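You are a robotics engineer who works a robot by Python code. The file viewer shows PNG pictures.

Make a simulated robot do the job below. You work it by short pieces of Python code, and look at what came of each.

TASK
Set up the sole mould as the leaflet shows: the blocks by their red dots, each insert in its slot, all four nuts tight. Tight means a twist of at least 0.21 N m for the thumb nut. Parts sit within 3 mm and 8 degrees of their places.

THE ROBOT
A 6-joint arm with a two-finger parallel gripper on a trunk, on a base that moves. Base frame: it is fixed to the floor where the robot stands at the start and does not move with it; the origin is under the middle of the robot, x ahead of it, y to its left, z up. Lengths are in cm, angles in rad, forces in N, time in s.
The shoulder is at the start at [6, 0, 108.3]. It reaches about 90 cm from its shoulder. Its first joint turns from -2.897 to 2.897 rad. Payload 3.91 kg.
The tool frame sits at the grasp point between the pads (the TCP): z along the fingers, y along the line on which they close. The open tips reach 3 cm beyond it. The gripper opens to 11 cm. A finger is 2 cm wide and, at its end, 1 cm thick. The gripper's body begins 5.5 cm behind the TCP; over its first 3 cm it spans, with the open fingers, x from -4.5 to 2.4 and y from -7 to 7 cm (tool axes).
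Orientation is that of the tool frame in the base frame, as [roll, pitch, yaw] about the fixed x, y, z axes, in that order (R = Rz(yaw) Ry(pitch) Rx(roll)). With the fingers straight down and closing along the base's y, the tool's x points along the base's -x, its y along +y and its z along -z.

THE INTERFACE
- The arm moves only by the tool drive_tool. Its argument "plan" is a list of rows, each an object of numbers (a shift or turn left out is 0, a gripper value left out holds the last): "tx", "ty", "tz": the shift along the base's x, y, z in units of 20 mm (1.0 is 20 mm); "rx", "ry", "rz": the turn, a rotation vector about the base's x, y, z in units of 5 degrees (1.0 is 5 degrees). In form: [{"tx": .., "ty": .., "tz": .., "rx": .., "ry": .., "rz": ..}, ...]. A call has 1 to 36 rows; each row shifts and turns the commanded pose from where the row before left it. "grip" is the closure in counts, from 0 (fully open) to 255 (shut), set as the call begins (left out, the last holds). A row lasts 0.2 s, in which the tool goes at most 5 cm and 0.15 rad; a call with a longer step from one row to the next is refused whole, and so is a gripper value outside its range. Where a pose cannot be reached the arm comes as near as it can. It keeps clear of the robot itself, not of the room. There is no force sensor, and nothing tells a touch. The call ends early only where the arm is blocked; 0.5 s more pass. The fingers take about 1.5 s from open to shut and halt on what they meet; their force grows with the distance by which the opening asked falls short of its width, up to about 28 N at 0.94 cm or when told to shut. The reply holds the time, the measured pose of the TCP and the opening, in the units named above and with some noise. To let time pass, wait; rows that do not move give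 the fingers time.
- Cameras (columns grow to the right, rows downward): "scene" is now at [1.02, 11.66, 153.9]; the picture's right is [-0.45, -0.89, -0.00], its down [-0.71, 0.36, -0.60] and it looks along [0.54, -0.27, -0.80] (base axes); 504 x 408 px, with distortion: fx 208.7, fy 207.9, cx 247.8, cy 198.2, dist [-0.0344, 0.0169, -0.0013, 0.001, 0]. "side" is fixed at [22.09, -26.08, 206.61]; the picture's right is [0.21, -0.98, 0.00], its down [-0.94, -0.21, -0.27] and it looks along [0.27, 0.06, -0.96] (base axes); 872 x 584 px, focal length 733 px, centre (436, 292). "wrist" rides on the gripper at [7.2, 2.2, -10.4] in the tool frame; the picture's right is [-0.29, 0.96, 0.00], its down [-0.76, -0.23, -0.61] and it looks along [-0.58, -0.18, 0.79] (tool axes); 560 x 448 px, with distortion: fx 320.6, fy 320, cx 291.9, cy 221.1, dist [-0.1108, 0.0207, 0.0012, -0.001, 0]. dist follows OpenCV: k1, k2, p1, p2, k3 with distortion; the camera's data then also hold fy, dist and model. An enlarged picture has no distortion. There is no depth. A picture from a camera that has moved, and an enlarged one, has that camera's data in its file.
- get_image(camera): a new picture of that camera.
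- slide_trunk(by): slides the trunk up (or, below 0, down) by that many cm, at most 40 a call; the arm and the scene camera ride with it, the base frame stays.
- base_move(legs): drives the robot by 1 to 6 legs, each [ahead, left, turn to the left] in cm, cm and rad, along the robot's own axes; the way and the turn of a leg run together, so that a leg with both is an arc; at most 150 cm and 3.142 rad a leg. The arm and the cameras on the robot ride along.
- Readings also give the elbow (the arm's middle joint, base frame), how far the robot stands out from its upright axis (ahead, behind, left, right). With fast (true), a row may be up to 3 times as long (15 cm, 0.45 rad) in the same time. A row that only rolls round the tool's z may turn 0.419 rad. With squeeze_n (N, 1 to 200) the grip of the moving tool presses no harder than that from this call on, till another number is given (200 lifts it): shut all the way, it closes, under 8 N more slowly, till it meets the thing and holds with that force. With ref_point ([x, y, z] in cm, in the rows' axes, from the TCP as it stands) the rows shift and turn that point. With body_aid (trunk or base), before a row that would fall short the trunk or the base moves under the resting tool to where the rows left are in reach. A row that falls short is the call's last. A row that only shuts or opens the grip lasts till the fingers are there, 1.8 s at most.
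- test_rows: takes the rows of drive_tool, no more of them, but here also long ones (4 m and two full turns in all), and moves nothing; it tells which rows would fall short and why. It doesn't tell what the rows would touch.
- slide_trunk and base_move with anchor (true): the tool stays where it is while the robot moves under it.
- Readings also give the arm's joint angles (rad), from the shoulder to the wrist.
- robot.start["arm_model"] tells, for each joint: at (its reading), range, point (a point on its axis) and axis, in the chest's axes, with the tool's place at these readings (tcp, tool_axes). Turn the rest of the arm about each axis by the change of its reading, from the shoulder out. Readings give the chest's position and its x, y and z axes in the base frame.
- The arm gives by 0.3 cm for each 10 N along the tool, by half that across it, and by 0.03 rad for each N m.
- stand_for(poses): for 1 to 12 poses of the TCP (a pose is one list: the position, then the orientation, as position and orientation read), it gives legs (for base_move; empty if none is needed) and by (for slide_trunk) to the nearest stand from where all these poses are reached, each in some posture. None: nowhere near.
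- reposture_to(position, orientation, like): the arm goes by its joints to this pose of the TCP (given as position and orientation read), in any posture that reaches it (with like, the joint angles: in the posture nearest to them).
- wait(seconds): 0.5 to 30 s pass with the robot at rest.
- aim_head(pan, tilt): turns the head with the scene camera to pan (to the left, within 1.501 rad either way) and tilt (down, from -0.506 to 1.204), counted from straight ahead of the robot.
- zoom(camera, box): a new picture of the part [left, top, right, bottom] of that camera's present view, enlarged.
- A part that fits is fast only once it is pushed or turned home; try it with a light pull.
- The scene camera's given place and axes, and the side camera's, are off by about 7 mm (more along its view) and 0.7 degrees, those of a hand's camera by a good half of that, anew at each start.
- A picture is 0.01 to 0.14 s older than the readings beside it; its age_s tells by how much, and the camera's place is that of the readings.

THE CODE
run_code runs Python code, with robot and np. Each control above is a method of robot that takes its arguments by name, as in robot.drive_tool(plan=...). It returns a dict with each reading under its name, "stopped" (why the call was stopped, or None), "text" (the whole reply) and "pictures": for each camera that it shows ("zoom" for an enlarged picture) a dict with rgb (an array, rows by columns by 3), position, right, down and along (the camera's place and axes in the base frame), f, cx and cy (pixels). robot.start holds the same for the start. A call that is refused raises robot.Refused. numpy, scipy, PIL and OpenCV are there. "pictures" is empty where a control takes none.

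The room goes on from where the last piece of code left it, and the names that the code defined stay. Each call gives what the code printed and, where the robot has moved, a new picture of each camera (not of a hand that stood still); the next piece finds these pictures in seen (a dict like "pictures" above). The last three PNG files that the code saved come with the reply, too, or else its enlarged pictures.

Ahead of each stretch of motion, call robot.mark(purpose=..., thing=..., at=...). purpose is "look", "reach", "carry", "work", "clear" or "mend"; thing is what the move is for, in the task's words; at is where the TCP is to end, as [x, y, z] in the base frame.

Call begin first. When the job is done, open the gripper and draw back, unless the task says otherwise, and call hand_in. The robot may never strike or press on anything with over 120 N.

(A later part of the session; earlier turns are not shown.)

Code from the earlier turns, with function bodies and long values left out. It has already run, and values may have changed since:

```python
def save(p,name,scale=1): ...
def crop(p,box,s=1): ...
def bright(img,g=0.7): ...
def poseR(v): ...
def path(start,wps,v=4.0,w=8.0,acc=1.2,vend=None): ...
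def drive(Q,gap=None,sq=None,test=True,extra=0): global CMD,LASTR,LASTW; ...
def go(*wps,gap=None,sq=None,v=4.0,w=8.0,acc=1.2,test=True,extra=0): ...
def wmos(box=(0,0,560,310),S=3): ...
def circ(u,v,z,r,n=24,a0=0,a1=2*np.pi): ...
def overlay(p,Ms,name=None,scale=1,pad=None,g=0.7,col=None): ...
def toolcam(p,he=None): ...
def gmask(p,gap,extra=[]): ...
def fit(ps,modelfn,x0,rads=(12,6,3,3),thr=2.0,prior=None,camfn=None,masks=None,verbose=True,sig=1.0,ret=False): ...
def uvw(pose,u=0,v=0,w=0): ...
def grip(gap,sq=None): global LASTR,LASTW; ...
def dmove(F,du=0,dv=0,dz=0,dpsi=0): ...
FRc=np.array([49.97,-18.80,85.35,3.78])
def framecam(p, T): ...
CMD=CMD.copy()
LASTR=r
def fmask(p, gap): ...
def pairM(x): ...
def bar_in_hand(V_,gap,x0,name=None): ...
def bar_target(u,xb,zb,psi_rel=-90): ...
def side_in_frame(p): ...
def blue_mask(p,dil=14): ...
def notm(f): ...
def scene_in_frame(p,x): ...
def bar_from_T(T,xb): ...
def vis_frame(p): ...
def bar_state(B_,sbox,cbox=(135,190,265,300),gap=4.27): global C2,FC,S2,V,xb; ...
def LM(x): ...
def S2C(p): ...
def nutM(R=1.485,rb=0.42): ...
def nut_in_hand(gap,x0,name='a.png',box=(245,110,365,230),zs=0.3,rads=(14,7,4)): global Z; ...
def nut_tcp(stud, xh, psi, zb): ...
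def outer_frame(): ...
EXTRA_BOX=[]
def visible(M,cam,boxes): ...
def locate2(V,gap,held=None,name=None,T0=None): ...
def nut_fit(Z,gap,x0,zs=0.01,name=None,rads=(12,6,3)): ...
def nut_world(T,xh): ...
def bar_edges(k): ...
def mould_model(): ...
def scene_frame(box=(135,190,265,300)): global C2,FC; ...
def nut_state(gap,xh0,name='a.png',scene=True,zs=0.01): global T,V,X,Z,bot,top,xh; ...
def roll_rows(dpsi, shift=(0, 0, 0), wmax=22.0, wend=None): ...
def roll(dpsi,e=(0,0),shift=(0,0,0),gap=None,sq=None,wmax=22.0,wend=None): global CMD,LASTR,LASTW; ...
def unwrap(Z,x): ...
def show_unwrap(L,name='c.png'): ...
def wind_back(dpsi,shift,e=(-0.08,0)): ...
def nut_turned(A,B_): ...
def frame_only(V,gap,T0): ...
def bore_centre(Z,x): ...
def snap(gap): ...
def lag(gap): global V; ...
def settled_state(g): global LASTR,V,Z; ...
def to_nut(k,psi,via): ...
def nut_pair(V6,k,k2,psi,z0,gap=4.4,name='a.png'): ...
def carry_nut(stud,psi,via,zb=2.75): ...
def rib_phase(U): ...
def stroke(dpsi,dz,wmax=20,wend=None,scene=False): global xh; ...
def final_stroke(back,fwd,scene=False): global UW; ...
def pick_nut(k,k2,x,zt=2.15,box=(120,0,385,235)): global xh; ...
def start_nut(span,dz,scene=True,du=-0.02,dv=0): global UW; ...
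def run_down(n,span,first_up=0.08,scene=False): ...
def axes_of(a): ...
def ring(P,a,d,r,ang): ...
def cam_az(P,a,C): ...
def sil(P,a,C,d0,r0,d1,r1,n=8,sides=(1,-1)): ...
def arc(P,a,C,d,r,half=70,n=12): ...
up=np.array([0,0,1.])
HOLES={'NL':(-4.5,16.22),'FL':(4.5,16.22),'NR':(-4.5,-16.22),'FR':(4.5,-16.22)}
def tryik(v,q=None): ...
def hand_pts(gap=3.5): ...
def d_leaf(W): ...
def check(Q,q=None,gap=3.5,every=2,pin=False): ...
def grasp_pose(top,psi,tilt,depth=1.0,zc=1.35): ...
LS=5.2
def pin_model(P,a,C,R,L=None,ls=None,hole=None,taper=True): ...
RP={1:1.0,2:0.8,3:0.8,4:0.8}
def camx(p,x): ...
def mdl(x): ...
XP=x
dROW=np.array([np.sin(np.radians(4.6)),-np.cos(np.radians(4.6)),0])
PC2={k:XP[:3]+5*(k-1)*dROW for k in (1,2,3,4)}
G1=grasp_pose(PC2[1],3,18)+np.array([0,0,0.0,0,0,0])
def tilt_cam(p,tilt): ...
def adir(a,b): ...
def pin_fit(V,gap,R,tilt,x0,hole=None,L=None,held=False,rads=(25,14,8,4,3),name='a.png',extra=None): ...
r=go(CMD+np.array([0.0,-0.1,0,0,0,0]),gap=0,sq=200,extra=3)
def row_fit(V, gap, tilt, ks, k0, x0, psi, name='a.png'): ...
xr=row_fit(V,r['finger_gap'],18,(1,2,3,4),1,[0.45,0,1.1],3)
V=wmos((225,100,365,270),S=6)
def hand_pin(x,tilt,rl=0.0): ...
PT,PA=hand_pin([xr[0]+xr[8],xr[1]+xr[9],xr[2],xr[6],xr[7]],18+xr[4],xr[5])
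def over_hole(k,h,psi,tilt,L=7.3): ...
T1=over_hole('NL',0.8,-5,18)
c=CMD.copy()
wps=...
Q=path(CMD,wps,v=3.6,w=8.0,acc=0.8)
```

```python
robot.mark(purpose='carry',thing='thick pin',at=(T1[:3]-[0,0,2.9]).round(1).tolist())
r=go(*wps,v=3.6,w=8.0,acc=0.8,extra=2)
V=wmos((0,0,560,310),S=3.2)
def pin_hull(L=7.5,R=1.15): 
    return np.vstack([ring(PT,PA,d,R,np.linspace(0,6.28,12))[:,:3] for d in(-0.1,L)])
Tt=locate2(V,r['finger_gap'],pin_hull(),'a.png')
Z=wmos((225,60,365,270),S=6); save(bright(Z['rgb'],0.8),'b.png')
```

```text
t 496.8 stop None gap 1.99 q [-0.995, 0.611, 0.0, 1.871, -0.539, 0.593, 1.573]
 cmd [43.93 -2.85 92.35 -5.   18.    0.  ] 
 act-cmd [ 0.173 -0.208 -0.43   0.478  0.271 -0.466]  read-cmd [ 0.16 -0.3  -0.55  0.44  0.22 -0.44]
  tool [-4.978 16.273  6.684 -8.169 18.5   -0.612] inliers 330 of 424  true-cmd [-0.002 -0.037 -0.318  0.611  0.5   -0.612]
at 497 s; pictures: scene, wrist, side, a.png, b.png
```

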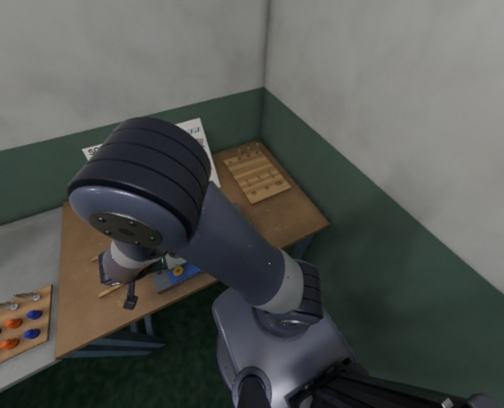

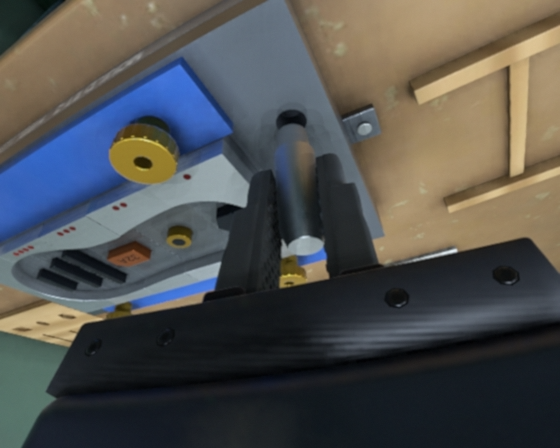

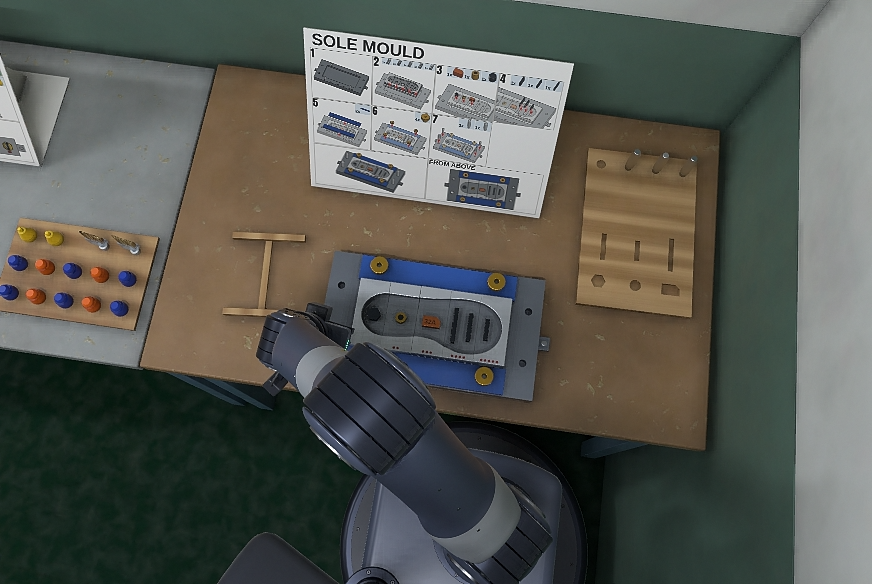

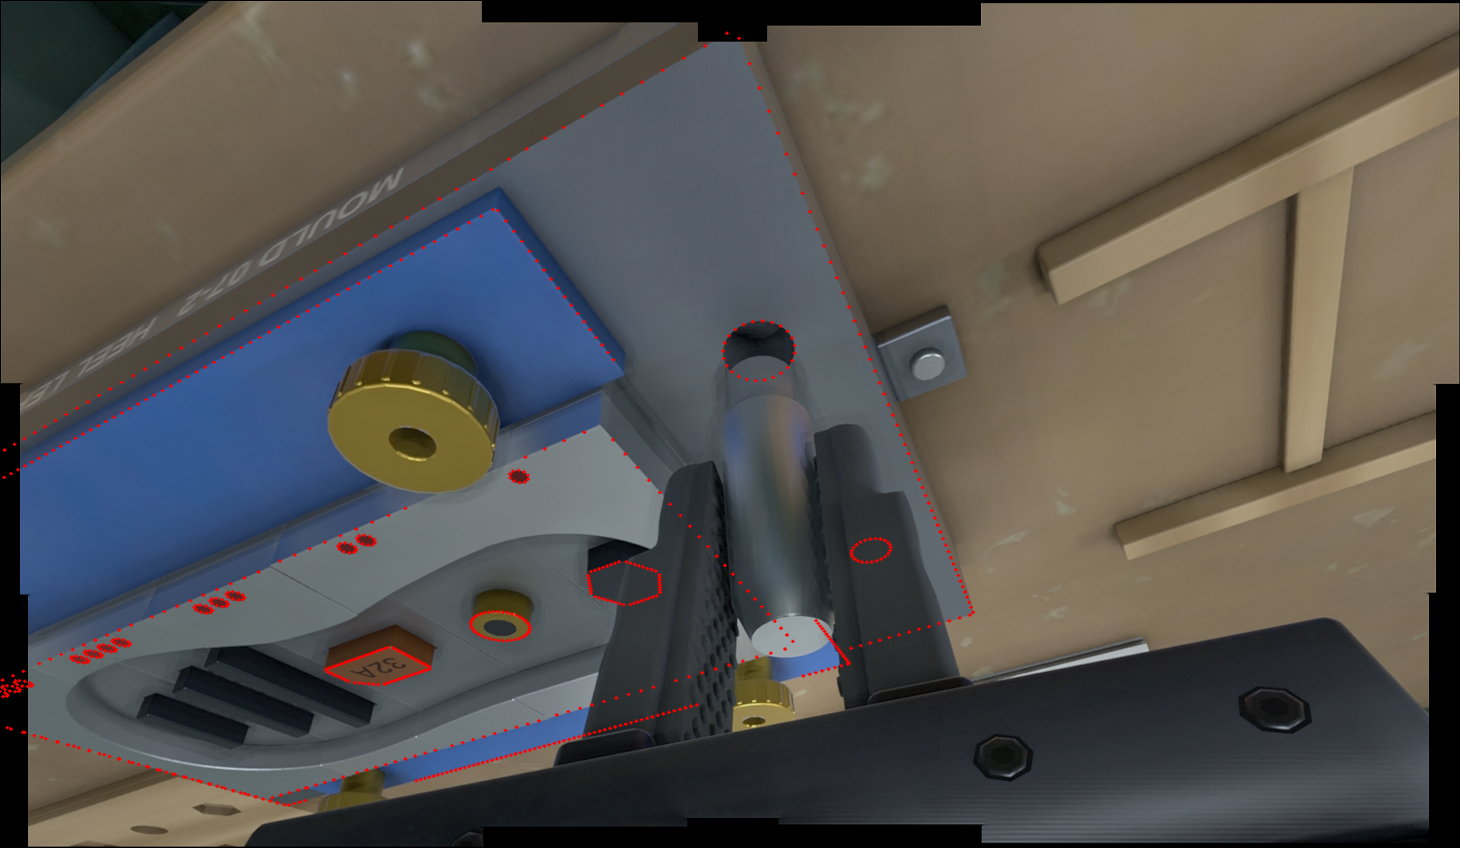

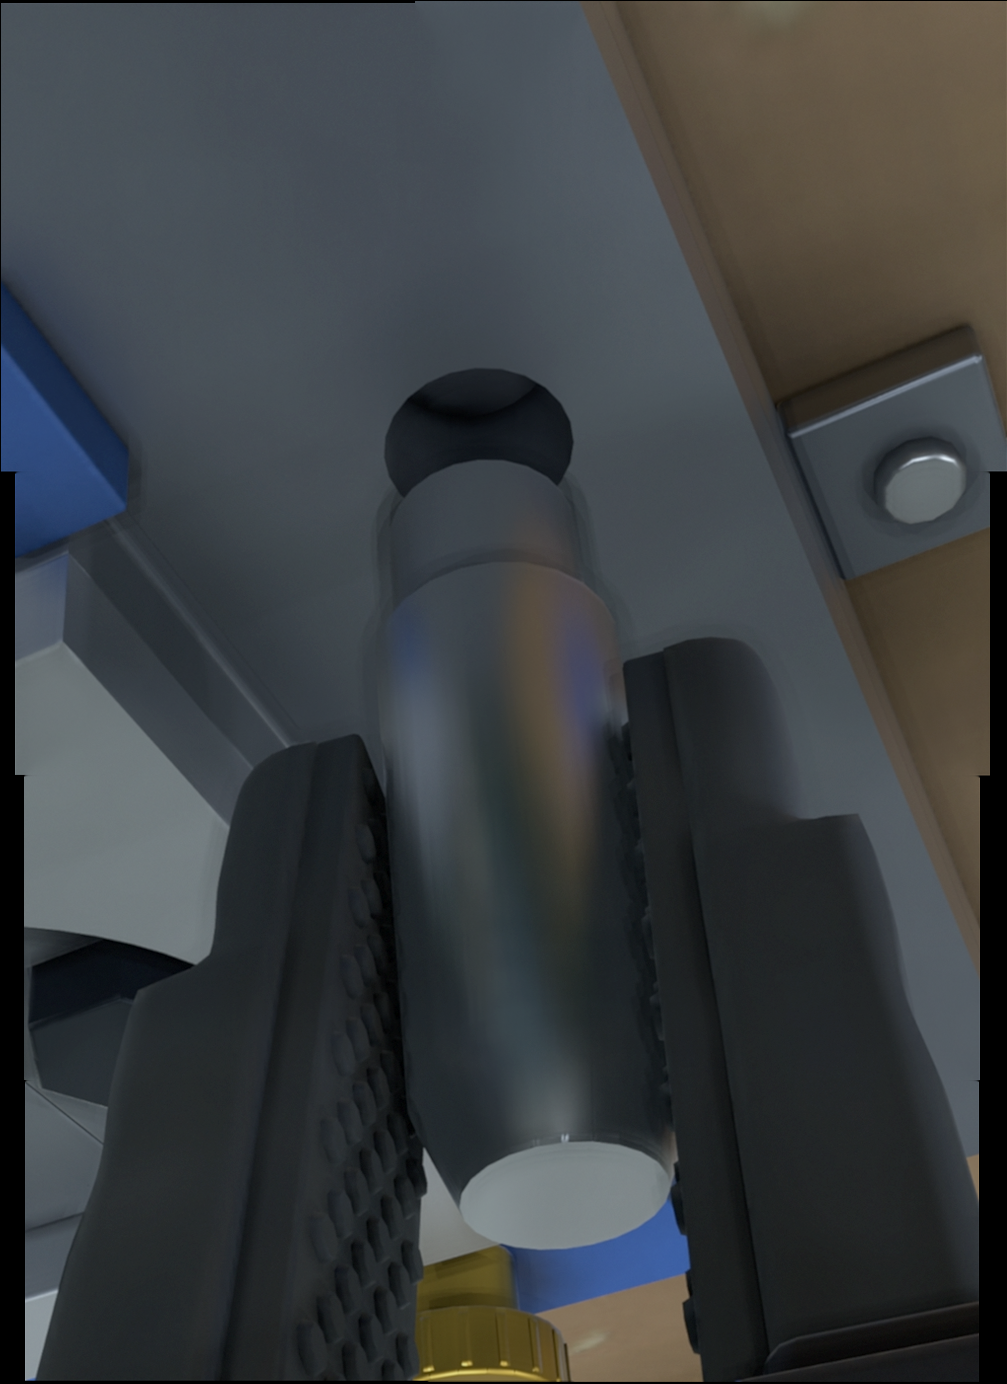

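```python
def stub_fit(Z,gap,R,PT,PA,x0=(6.8,0.2),free=False,name=None):
    tc=toolcam(Z); C=tc['position']; mk=fmask(Z,gap); ex=np.cross([0,1,0],PA); ex/=np.linalg.norm(ex)
    def pose(x): 
        a=PA+np.radians(x[3])*ex; a/=np.linalg.norm(a); return PT+x[0]*ex+x[1]*np.array([0,1,0])+x[2]*PA+2.5*(a-PA),a
    def m(x):
        P,a=pose(x)
        return np.vstack([pin_model(P,a,C,R),arc(P,a,C,x[4],R-x[5],65,22),sil(P,a,C,LS+0.5,R-0.2,x[4]-0.15,R-0.2,5)])
    s=1 if free else 0.01
    x=fit(tc,m,np.array([0,0,0,0,*x0]),rads=(14,8,4,3),thr=0.4,masks=[mk],prior=lambda x:np.array([x[0]/0.05,x[1]/0.03,x[2]/0.05,x[3]/0.5,(x[4]-x0[0])/(0.3*s),(x[5]-x0[1])/(0.05*s)]))
    return x,pose(x),m(x)
def hole_fit(Z,Tt,k,rh,hullm,gap):
    cam=framecam(Z,Tt); mk=gmask(Z,gap,[hullm])
    x=fit(cam,lambda x:circ(x[0],x[1],0,x[2],60),np.array([*HOLES[k],rh]),rads=(10,6,3),thr=0.6,masks=[mk],prior=lambda x:np.array([(x[2]-rh)/0.01]))
    return x
xs,(P_,a_),M=stub_fit(Z,r['finger_gap'],1.0,PT,PA,free=True)
hl=np.vstack([ring(P_,a_,d,rr,np.linspace(0,6.28,24))[:,:3] for d,rr in((0,1.1),(5.2,1.1),(xs[4],0.87))])
xhole=hole_fit(Z,Tt,'NL',0.85,hl,r['finger_gap'])
Rm=poseR(Tt); bot=Tt[:3]+Rm@(P_-xs[4]*a_); ax=Rm@a_; print('bottom',bot.round(3),'lean',np.degrees(ax[:2]).round(2))
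Mf=np.hstack([Tt[:3]+M[:,:3]@Rm.T,M[:,3:]])
overlay(framecam(Z,Tt),[Mf,circ(xhole[0],xhole[1],0,xhole[2],60),circ(xhole[0],xhole[1],-1.8,xhole[2],60)],'a.png',scale=1.6,pad=30)
```

```text
fit [ 0.006  0.005 -0.007  0.04   6.727  0.214] n [76] med 0.61
  fit [-4.492 16.217  0.851] n [39] med 0.2
bottom [-4.456 16.127  1.053] lean [-0.27  0.61]
at 497 s; pictures: a.png
```

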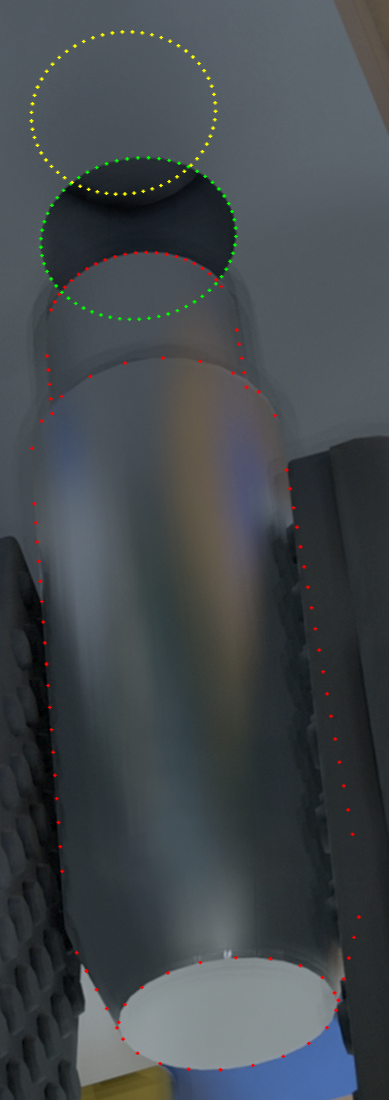

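```python
LP=6.72
def pin_state(k,R,PT,PA,name='a.png',hole=True):
    global V,Z,Tt
    gap=LASTR['finger_gap']; V=wmos((0,0,560,310),S=3.2)
    hl=np.vstack([ring(PT,PA,d,rr,np.linspace(0,6.28,16))[:,:3] for d,rr in((-0.1,R+0.15),(LP,R+0.15))])
    Tt=locate2(V,gap,hl); Z=wmos((225,75,365,270),S=6); Rm=poseR(Tt)
    z0=(Tt[:3]+Rm@(PT-LP*PA))[2]
    if z0>-0.05:
        xs,(P_,a_),M=stub_fit(Z,gap,R,PT,PA,(LP,0.21))
    else:
        tc=toolcam(Z); ex=np.cross([0,1,0],PA); ex/=np.linalg.norm(ex)
        def pose(x):
            a=PA+np.radians(x[3])*ex; a/=np.linalg.norm(a); return PT+x[0]*ex+x[1]*np.array([0,1,0])+x[2]*PA+2.5*(a-PA),a
        xs=fit(tc,lambda x:pin_model(*pose(x),tc['position'],R),np.zeros(4),rads=(20,12,6,3),thr=0.4,masks=[fmask(Z,gap)],prior=lambda x:x/np.array([0.05,0.03,0.15,0.5]))
        P_,a_=pose(xs); M=pin_model(P_,a_,tc['position'],R)
    hl=np.vstack([ring(P_,a_,d,rr,np.linspace(0,6.28,24))[:,:3] for d,rr in((0,R+0.1),(5.2,R+0.1),(LP,R-0.13))])
    xh_=np.array([*HOLES[k],R-0.15])
    if z0>0.55: xh_=hole_fit(Z,Tt,k,R-0.15,hl,gap); HOLES[k]=tuple(xh_[:2])
    bot=Tt[:3]+Rm@(P_-LP*a_); ax=Rm@a_; sh=Tt[:3]+Rm@(P_-LS*a_)
    err=bot[:2]-xh_[:2]; print('  bottom z',bot[2].round(3),'shoulder z',sh[2].round(3),'off hole',err.round(3),'lean',np.degrees(ax[:2]).round(2))
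    Mf=np.hstack([Tt[:3]+M[:,:3]@Rm.T,M[:,3:]])
    overlay(framecam(Z,Tt),[Mf,circ(xh_[0],xh_[1],0,xh_[2],40)],name,scale=1.6,pad=40)
    return bot,err,ax
HOLES['NL']=tuple(xhole[:2])
t=dmove(FRc,-0.035,0.045,-0.8)+np.array([0,0,0,0,0,0.5])
r=go(t,v=0.8,acc=0.4,extra=2)
bot,err,ax=pin_state('NL',1.0,PT,PA)
save(bright(crop(Z,(300,250,720,700),2.4)['rgb'],0.6),'b.png')
```

```text
t 497.9 stop None gap 1.99 q [-0.995, 0.632, 0.0, 1.878, -0.567, 0.564, 1.606]
 cmd [43.89 -2.81 91.55 -5.   18.    0.5 ] 
 act-cmd [ 0.143 -0.165 -0.514  0.384  0.455 -0.499]  read-cmd [ 0.33 -0.23 -0.51  0.44  0.51 -0.53]
  tool [-4.978 16.255  5.825 -8.301 18.657 -0.137] inliers 300 of 383  true-cmd [ 0.033 -0.1   -0.377  0.479  0.657 -0.637]
  fit [-0.009  0.009  0.006 -0.02   6.72   0.21 ] n [74] med 0.74
  bottom z 0.214 shoulder z 1.734 off hole [ 0.047 -0.06 ] lean [-0.55  0.19]
at 498 s; pictures: scene, wrist, side, a.png, b.png
```

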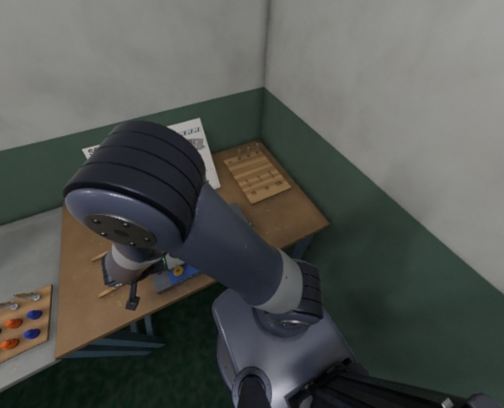

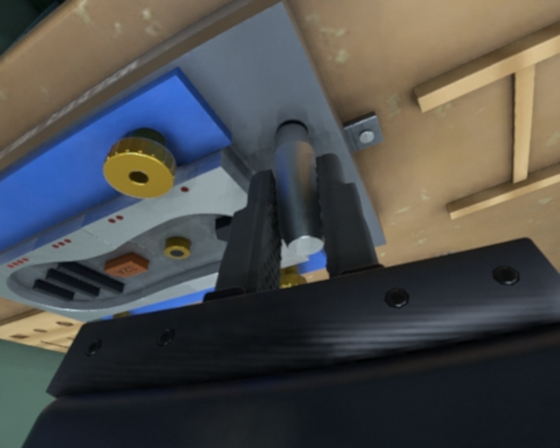

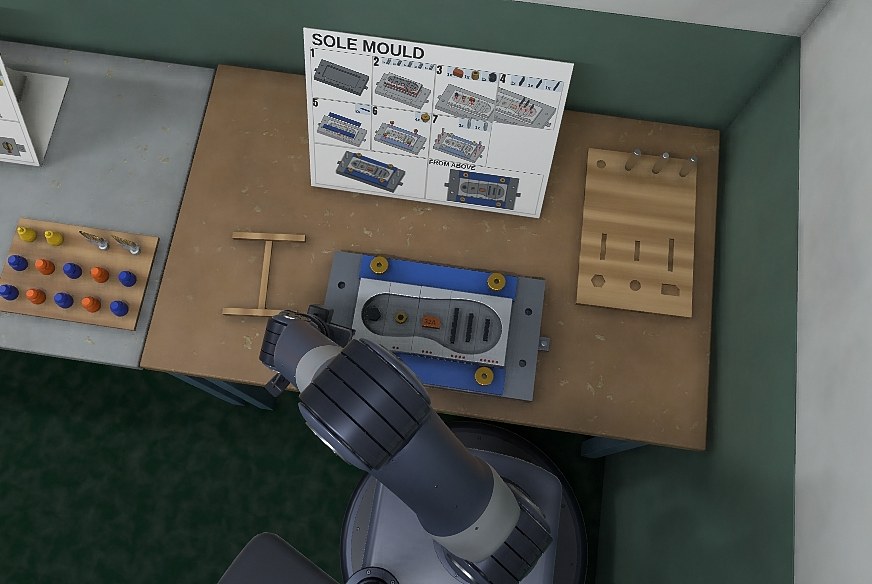

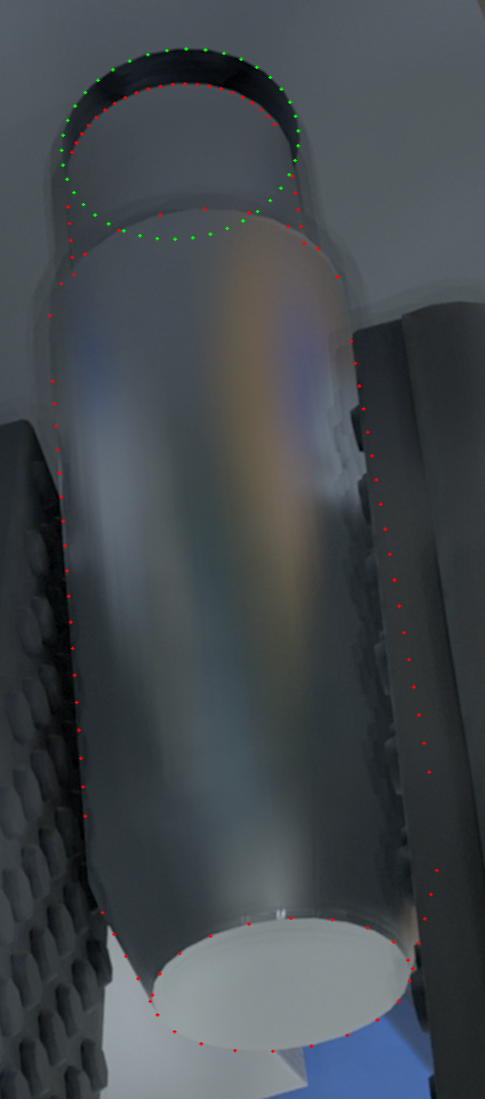

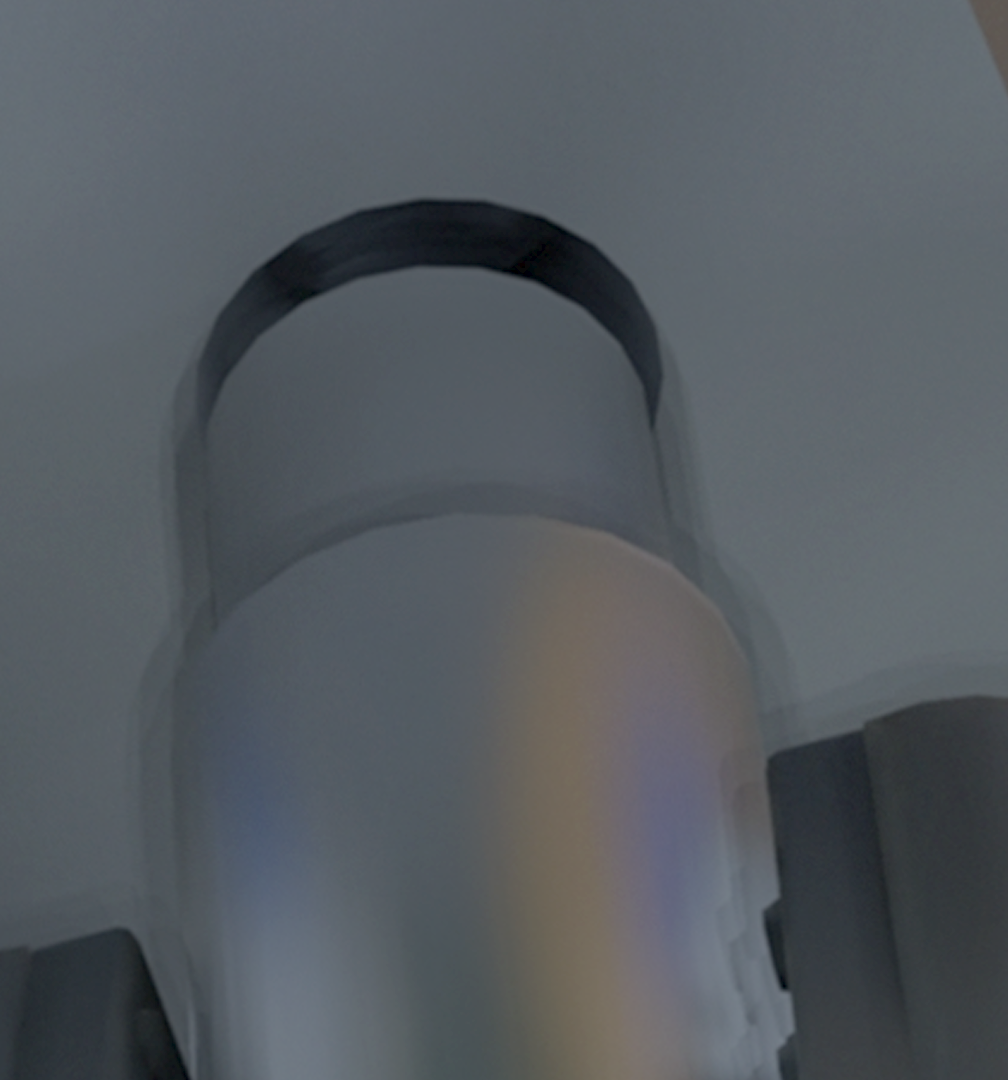

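```python
t1=dmove(FRc,-0.05,0.07,-0.05); t2=dmove(FRc,-0.06,0.08,-0.6)
Q=np.array([CMD,t1,(t1+t2)/2,t2]); r=drive(Q,extra=2)
bot,err,ax=pin_state('NL',1.0,PT,PA)
save(bright(crop(Z,(300,250,720,700),2.4)['rgb'],0.6),'b.png')
```

```text
t 499.0 stop None gap 1.99 q [-0.998, 0.648, 0.0, 1.878, -0.579, 0.552, 1.623]
 cmd [43.83 -2.73 90.95 -5.   18.    0.5 ] 
 act-cmd [ 0.08  -0.12  -0.334  0.449  0.356 -0.448]  read-cmd [ 0.2  -0.15 -0.56  0.44  0.51 -0.53]
  tool [-5.059 16.339  5.259 -8.307 18.653 -0.134] inliers 283 of 371  true-cmd [ 0.012 -0.097 -0.343  0.473  0.653 -0.634]
  fit [ 0.02  -0.003 -0.019  0.175] n [45] med 0.42
  bottom z -0.376 shoulder z 1.144 off hole [-0.02   0.008] lean [-0.35  0.16]
at 499 s; pictures: scene, wrist, side, a.png, b.png
```

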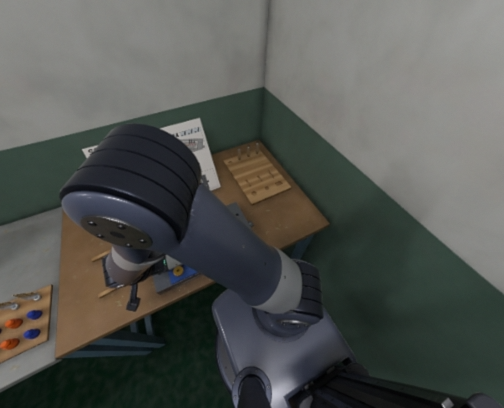

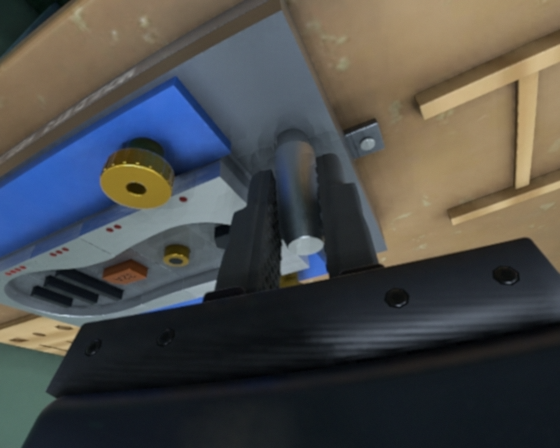

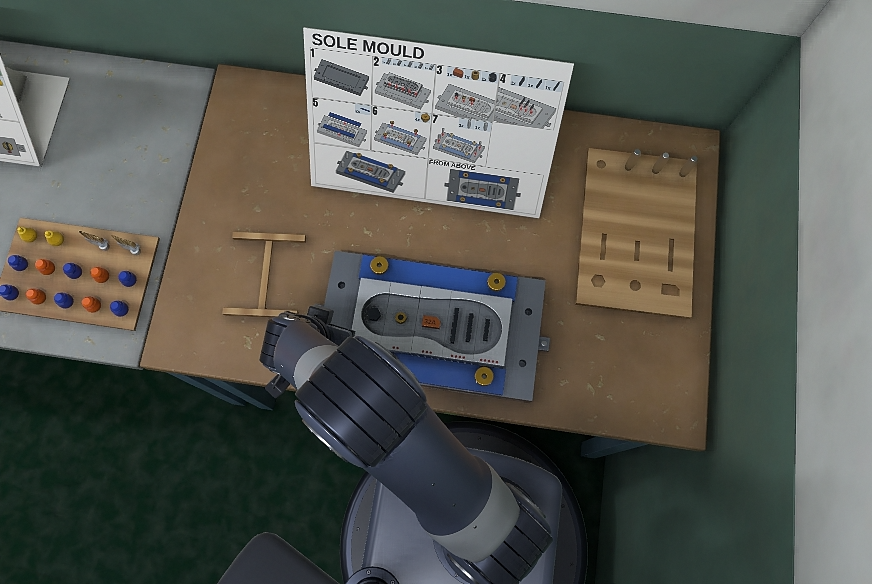

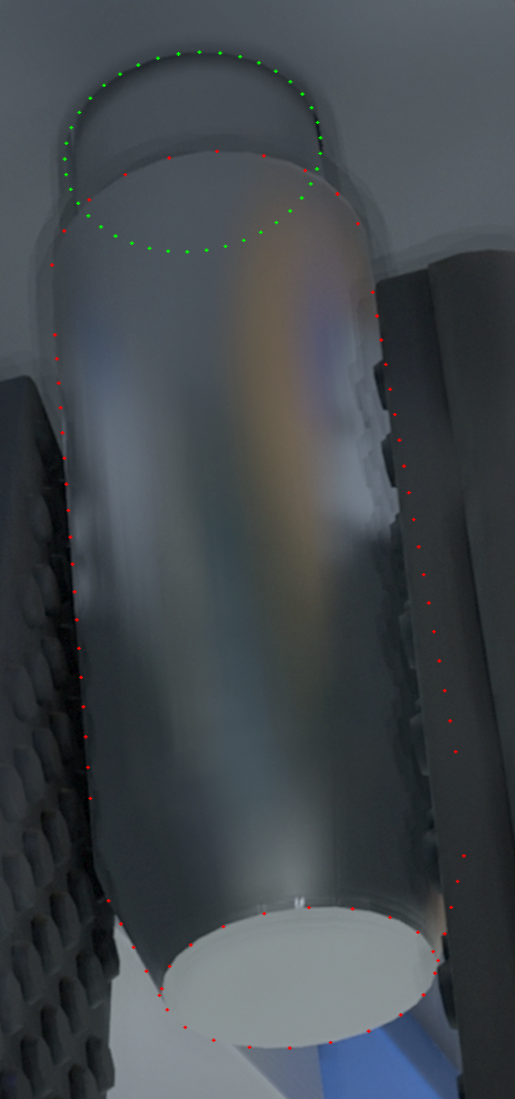

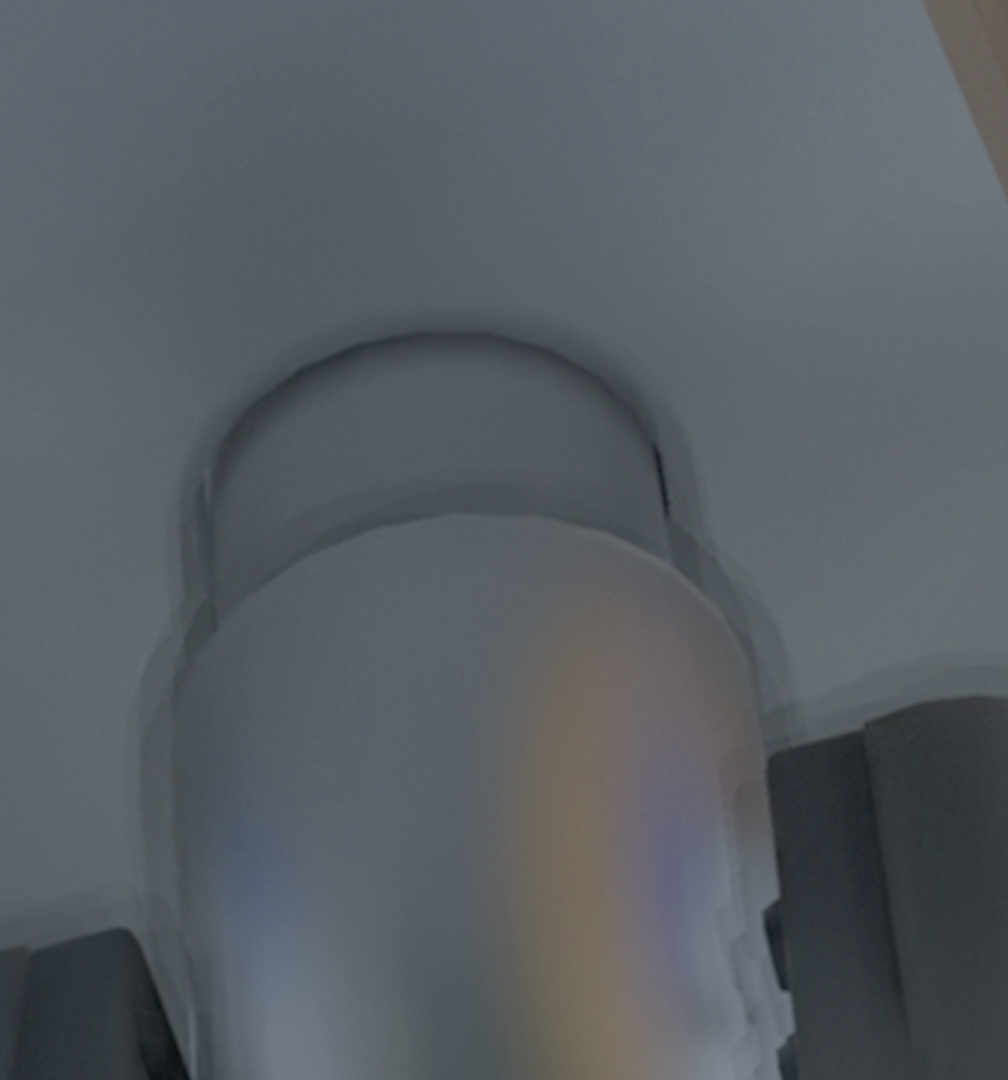

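```python
robot.mark(purpose='work',thing='thick pin',at=(CMD[:3]-[0,0,1.15]).round(1).tolist())
r=go(dmove(FRc,0.01,0,-1.5),v=0.6,acc=0.3,extra=2)
bot,err,ax=pin_state('NL',1.0,PT,PA)
save(bright(crop(Z,(300,250,720,700),2.4)['rgb'],0.6),'b.png')
```

```text
t 500.5 stop None gap 1.99 q [-0.998, 0.679, 0.0, 1.88, -0.618, 0.52, 1.663]
 cmd [43.84 -2.73 89.45 -5.   18.    0.5 ] 
 act-cmd [ 0.046 -0.165  0.033  0.532  0.58  -0.375]  read-cmd [ 0.3  -0.22 -0.06  0.61  0.68 -0.35]
  tool [-5.045 16.344  4.143 -8.17  18.831  0.109] inliers 252 of 344  true-cmd [ 0.016 -0.092  0.041  0.61   0.831 -0.391]
  fit [-0.013  0.001 -0.005  0.46 ] n [46] med 0.36
  bottom z -1.477 shoulder z 0.043 off hole [-0.038  0.047] lean [-0.28 -0.08]
at 501 s; pictures: scene, wrist, side, a.png, b.png
```

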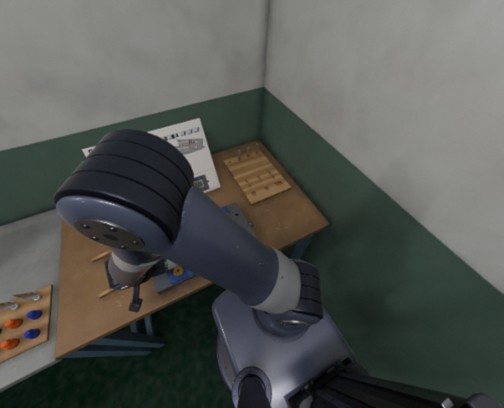

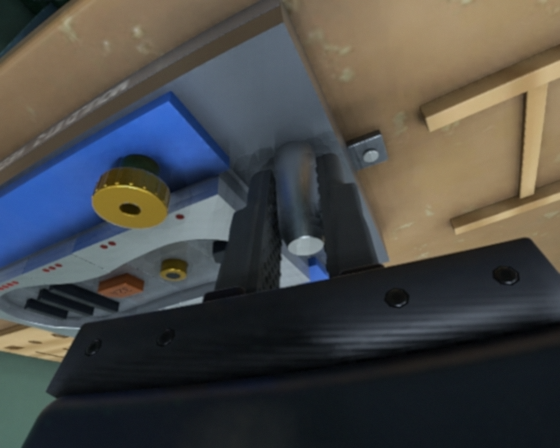

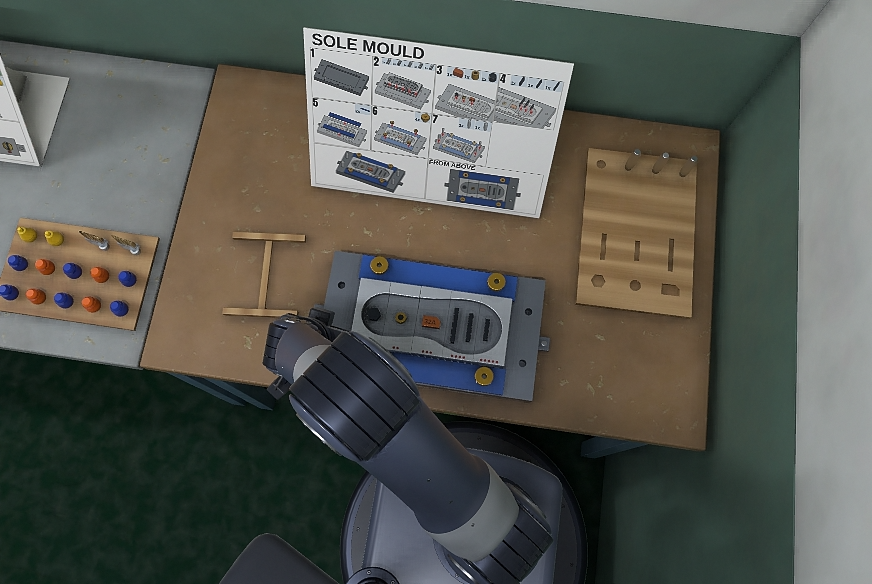

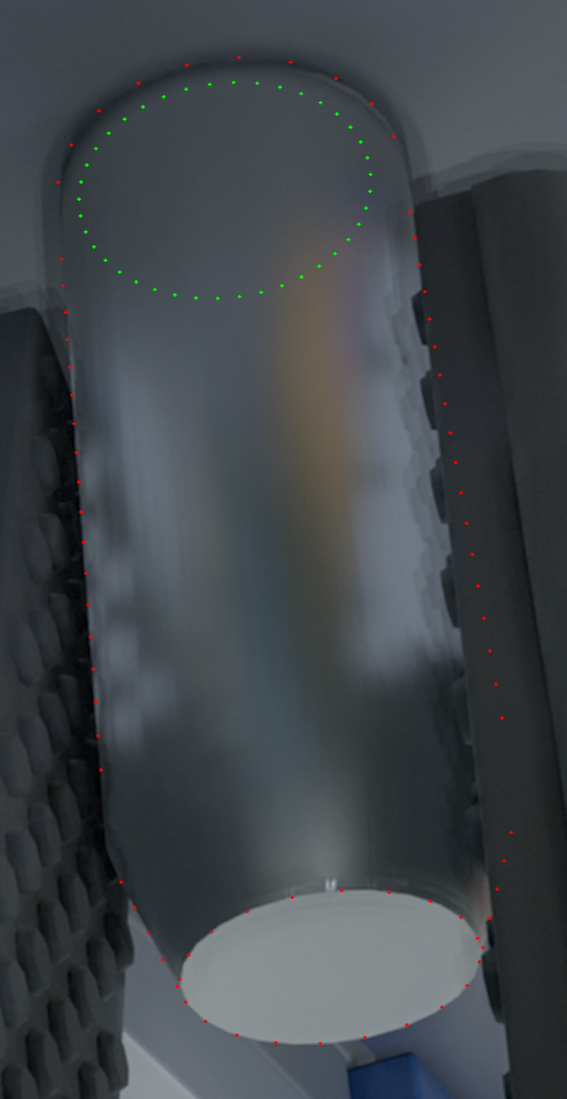

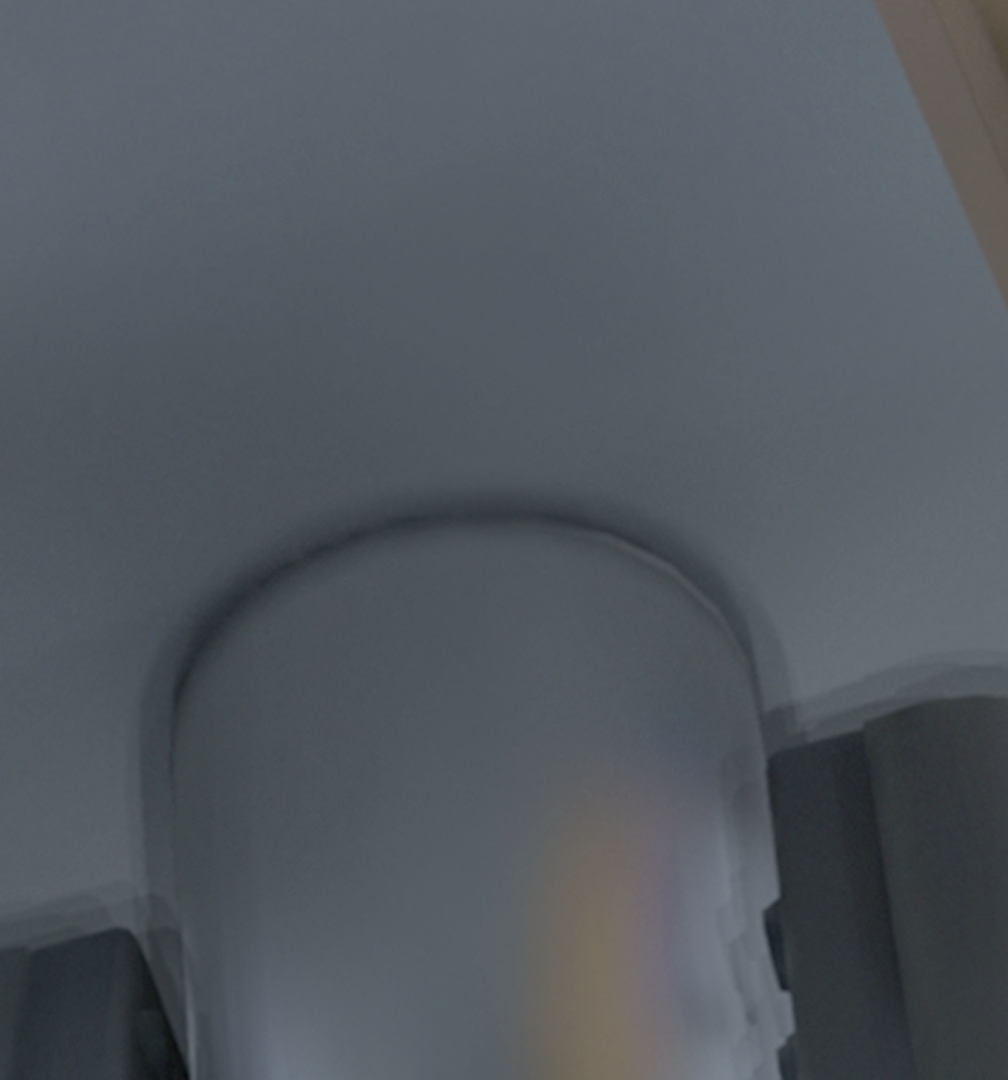

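```python
r=go(dmove(FRc,0,0,0.62),v=0.4,acc=0.3,extra=2)
bot,err,ax=pin_state('NL',1.0,PT,PA)
save(bright(crop(Z,(300,250,720,700),2.4)['rgb'],0.6),'b.png')
```

```text
t 501.6 stop None gap 1.99 q [-0.997, 0.674, 0.0, 1.878, -0.604, 0.527, 1.648]
 cmd [43.84 -2.73 90.07 -5.   18.    0.5 ] 
 act-cmd [ 0.051 -0.128 -0.423  0.524  0.345 -0.509]  read-cmd [ 0.29 -0.25 -0.51  0.5   0.39 -0.41]
  tool [-5.017 16.358  4.305 -8.144 18.605 -0.072] inliers 265 of 356  true-cmd [ 0.044 -0.077 -0.417  0.636  0.605 -0.572]
  fit [ 0.015 -0.006 -0.015  0.241] n [47] med 0.45
  bottom z -1.327 shoulder z 0.193 off hole [0.008 0.035] lean [-0.25  0.09]
at 502 s; pictures: scene, wrist, side, a.png, b.png
```

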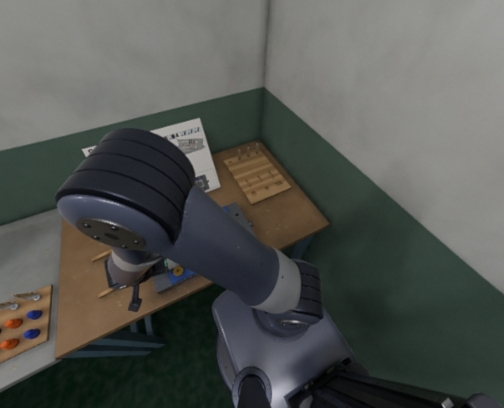

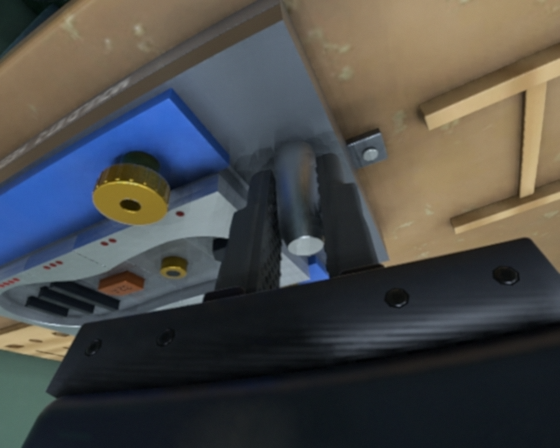

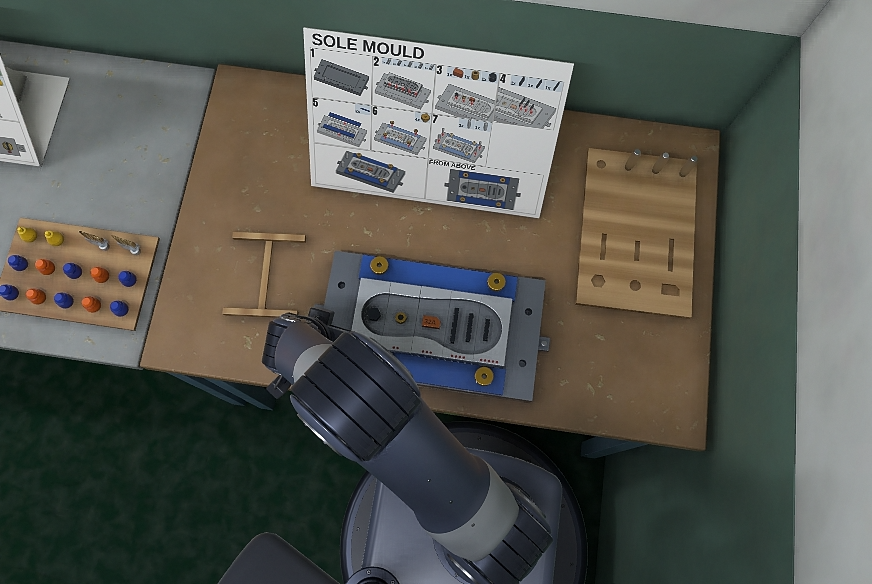

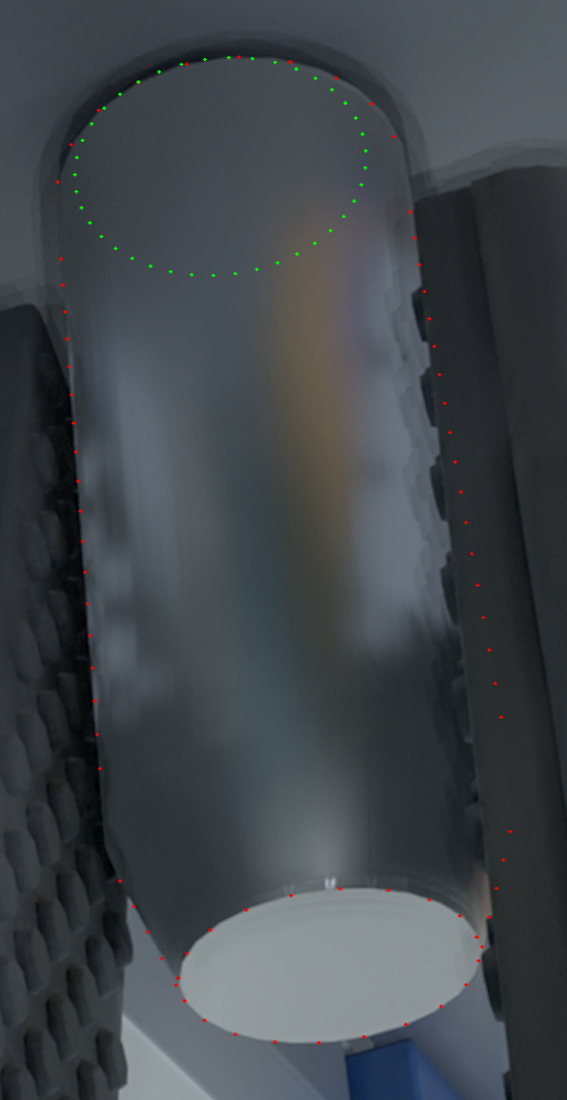

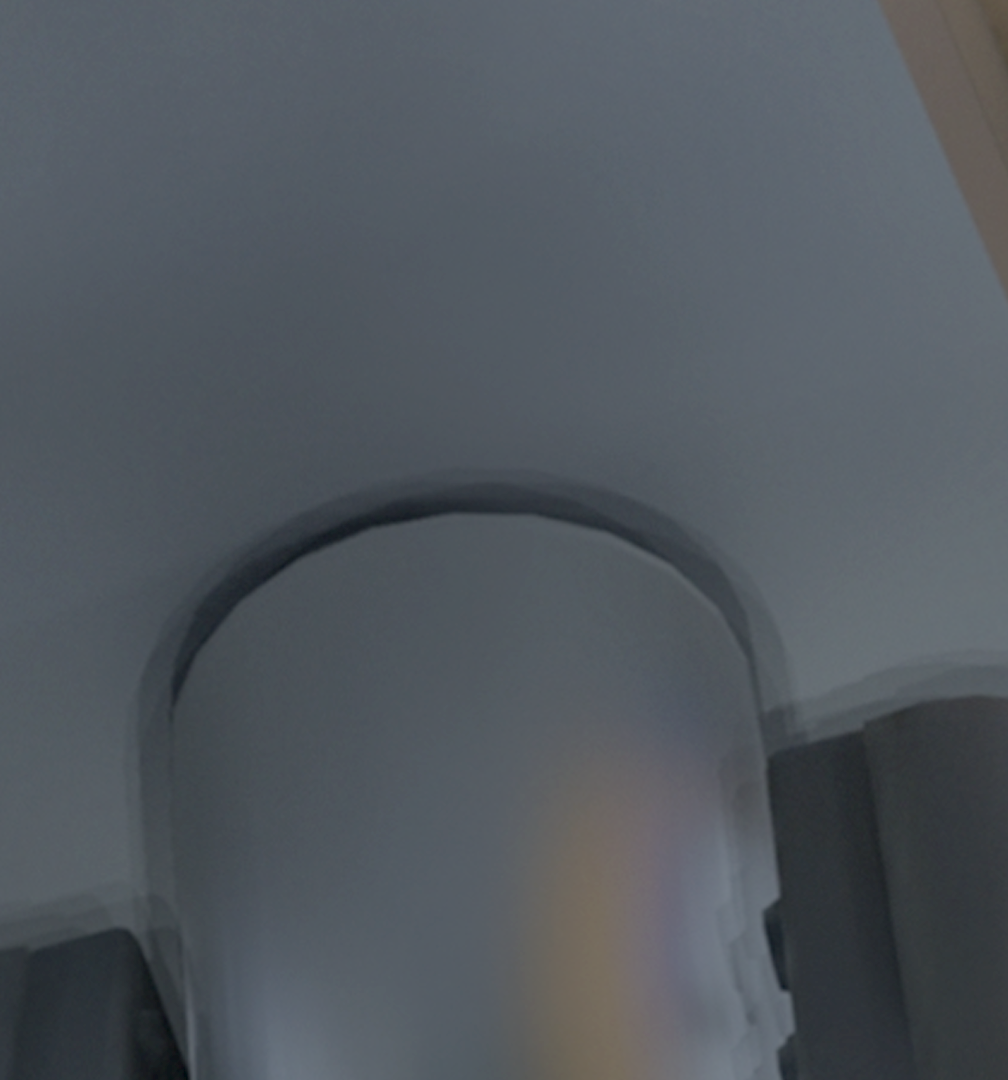

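```python
r=go(dmove(FRc,0,0,-0.33),v=0.4,acc=0.3)
robot.mark(purpose='clear',thing='thick pin',at=[43.5,-2.8,95.5])
grip(3.0)
EXTRA_BOX.append(((-5.5,15.22,0),(-3.5,17.22,5.2)))
dROW=np.array([np.sin(np.radians(4.75)),-np.cos(np.radians(4.75)),0])
PC2={k:np.array([86.51,-42.97,89.88])+5*(k-1)*dROW for k in (1,2,3,4)}
G2=grasp_pose(PC2[2],-5,18,depth=1.1); c=CMD.copy()
wps=[c+[-0.1,0,2.5,0,0,0],[43.9,-3.1,95.3,-5,18,0.3],[49,-11,97,-5,18,0],[64,-37,97,-5,18],[77,-47,95.5],G2+[-2.2,0.2,4.6,0,0,0],G2+[-0.5,0.04,1.3,0,0,0],G2]
Q=path(CMD,wps,v=4.0,w=8.0,acc=0.9); print(len(Q)); q=check(Q,gap=3,every=3); print(Q[:7,:3].round(2),Q[-7:,:3].round(2))
```

```text
t 502.4 stop None gap 1.99 q [-0.997, 0.677, 0.0, 1.88, -0.611, 0.52, 1.656]
 cmd [43.84 -2.73 89.74 -5.   18.    0.5 ] 
 act-cmd [ 0.088 -0.188 -0.363  0.509  0.442 -0.32 ]  read-cmd [ 0.15 -0.25 -0.32  0.55  0.51 -0.47]
t 502.9 stop None gap 2.98 q [-0.998, 0.681, 0.0, 1.876, -0.611, 0.522, 1.656]
 cmd [43.84 -2.73 89.74 -5.   18.    0.5 ] 
 act-cmd [ 0.152 -0.057 -0.454  0.516  0.481 -0.373]  read-cmd [ 0.26 -0.07 -0.4   0.61  0.51 -0.53]
25
0 [43.8 -2.7 89.7 -5.  18.   0.5] [-1.    0.67  0.    1.87 -0.58  0.53  1.64] dq 0.03 e 0.0 leaf 26.5 wall 59.2
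3 [43.8 -2.8 93.5 -5.  18.   0.5] [-1.    0.57  0.    1.87 -0.5   0.62  1.54] dq 0.05 e 0.0 leaf 27.5 wall 59.1
6 [ 48.5 -10.2  97.   -5.   18.    0. ] [-0.77  0.42  0.    1.95 -0.44  0.62  1.25] dq 0.11 e 0.0 leaf 25.1 wall 51.5
9 [ 54.  -20.3  97.   -5.   18.    0. ] [-0.42  0.39  0.    2.   -0.35  0.51  0.85] dq 0.15 e 0.0 leaf 20.9 wall 41.0
12 [ 59.4 -30.6  97.   -5.   18.    0. ] [-0.07  0.43  0.    1.94 -0.14  0.47  0.33] dq 0.17 e 0.0 leaf 16.8 wall 30.4
15 [ 66.5 -39.7  96.9  -5.   18.    0. ] [ 0.17  0.58  0.    1.7   0.02  0.55 -0.05] dq 0.1 e 0.0 leaf 11.5 wall 20.8
18 [ 75.6 -46.6  95.7  -5.   18.    0. ] [ 0.29  0.81  0.    1.32  0.07  0.7  -0.19] dq 0.14 e 0.0 leaf 8.9 wall 13.3
21 [ 85.1 -47.8  92.3  -5.   18.    0. ] [ 0.27  1.09  0.    0.88  0.05  0.86 -0.16] dq 0.11 e 0.0 leaf 7.1 wall 11.6
24 [ 86.5 -47.9  88.8  -5.   18.    0. ] [ 0.27  1.19  0.    0.81  0.05  0.84 -0.15] dq 0.01 e 0.0 leaf 7.1 wall 11.4
[[ 43.84  -2.73  89.74]
 [ 43.8   -2.73  90.16]
 [ 43.75  -2.73  91.42]
 [ 43.76  -2.8   93.52]
 [ 44.38  -3.89  95.9 ]
 [ 46.37  -6.92  96.67]
 [ 48.47 -10.15  96.98]] [[ 75.61 -46.63  95.73]
 [ 79.35 -47.3   95.07]
 [ 82.92 -47.6   94.11]
 [ 85.1  -47.79  92.28]
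 [ 85.9  -47.87  90.34]
 [ 86.37 -47.91  89.18]
 [ 86.51 -47.92  88.78]]
at 503 s; pictures: scene, wrist, side
```

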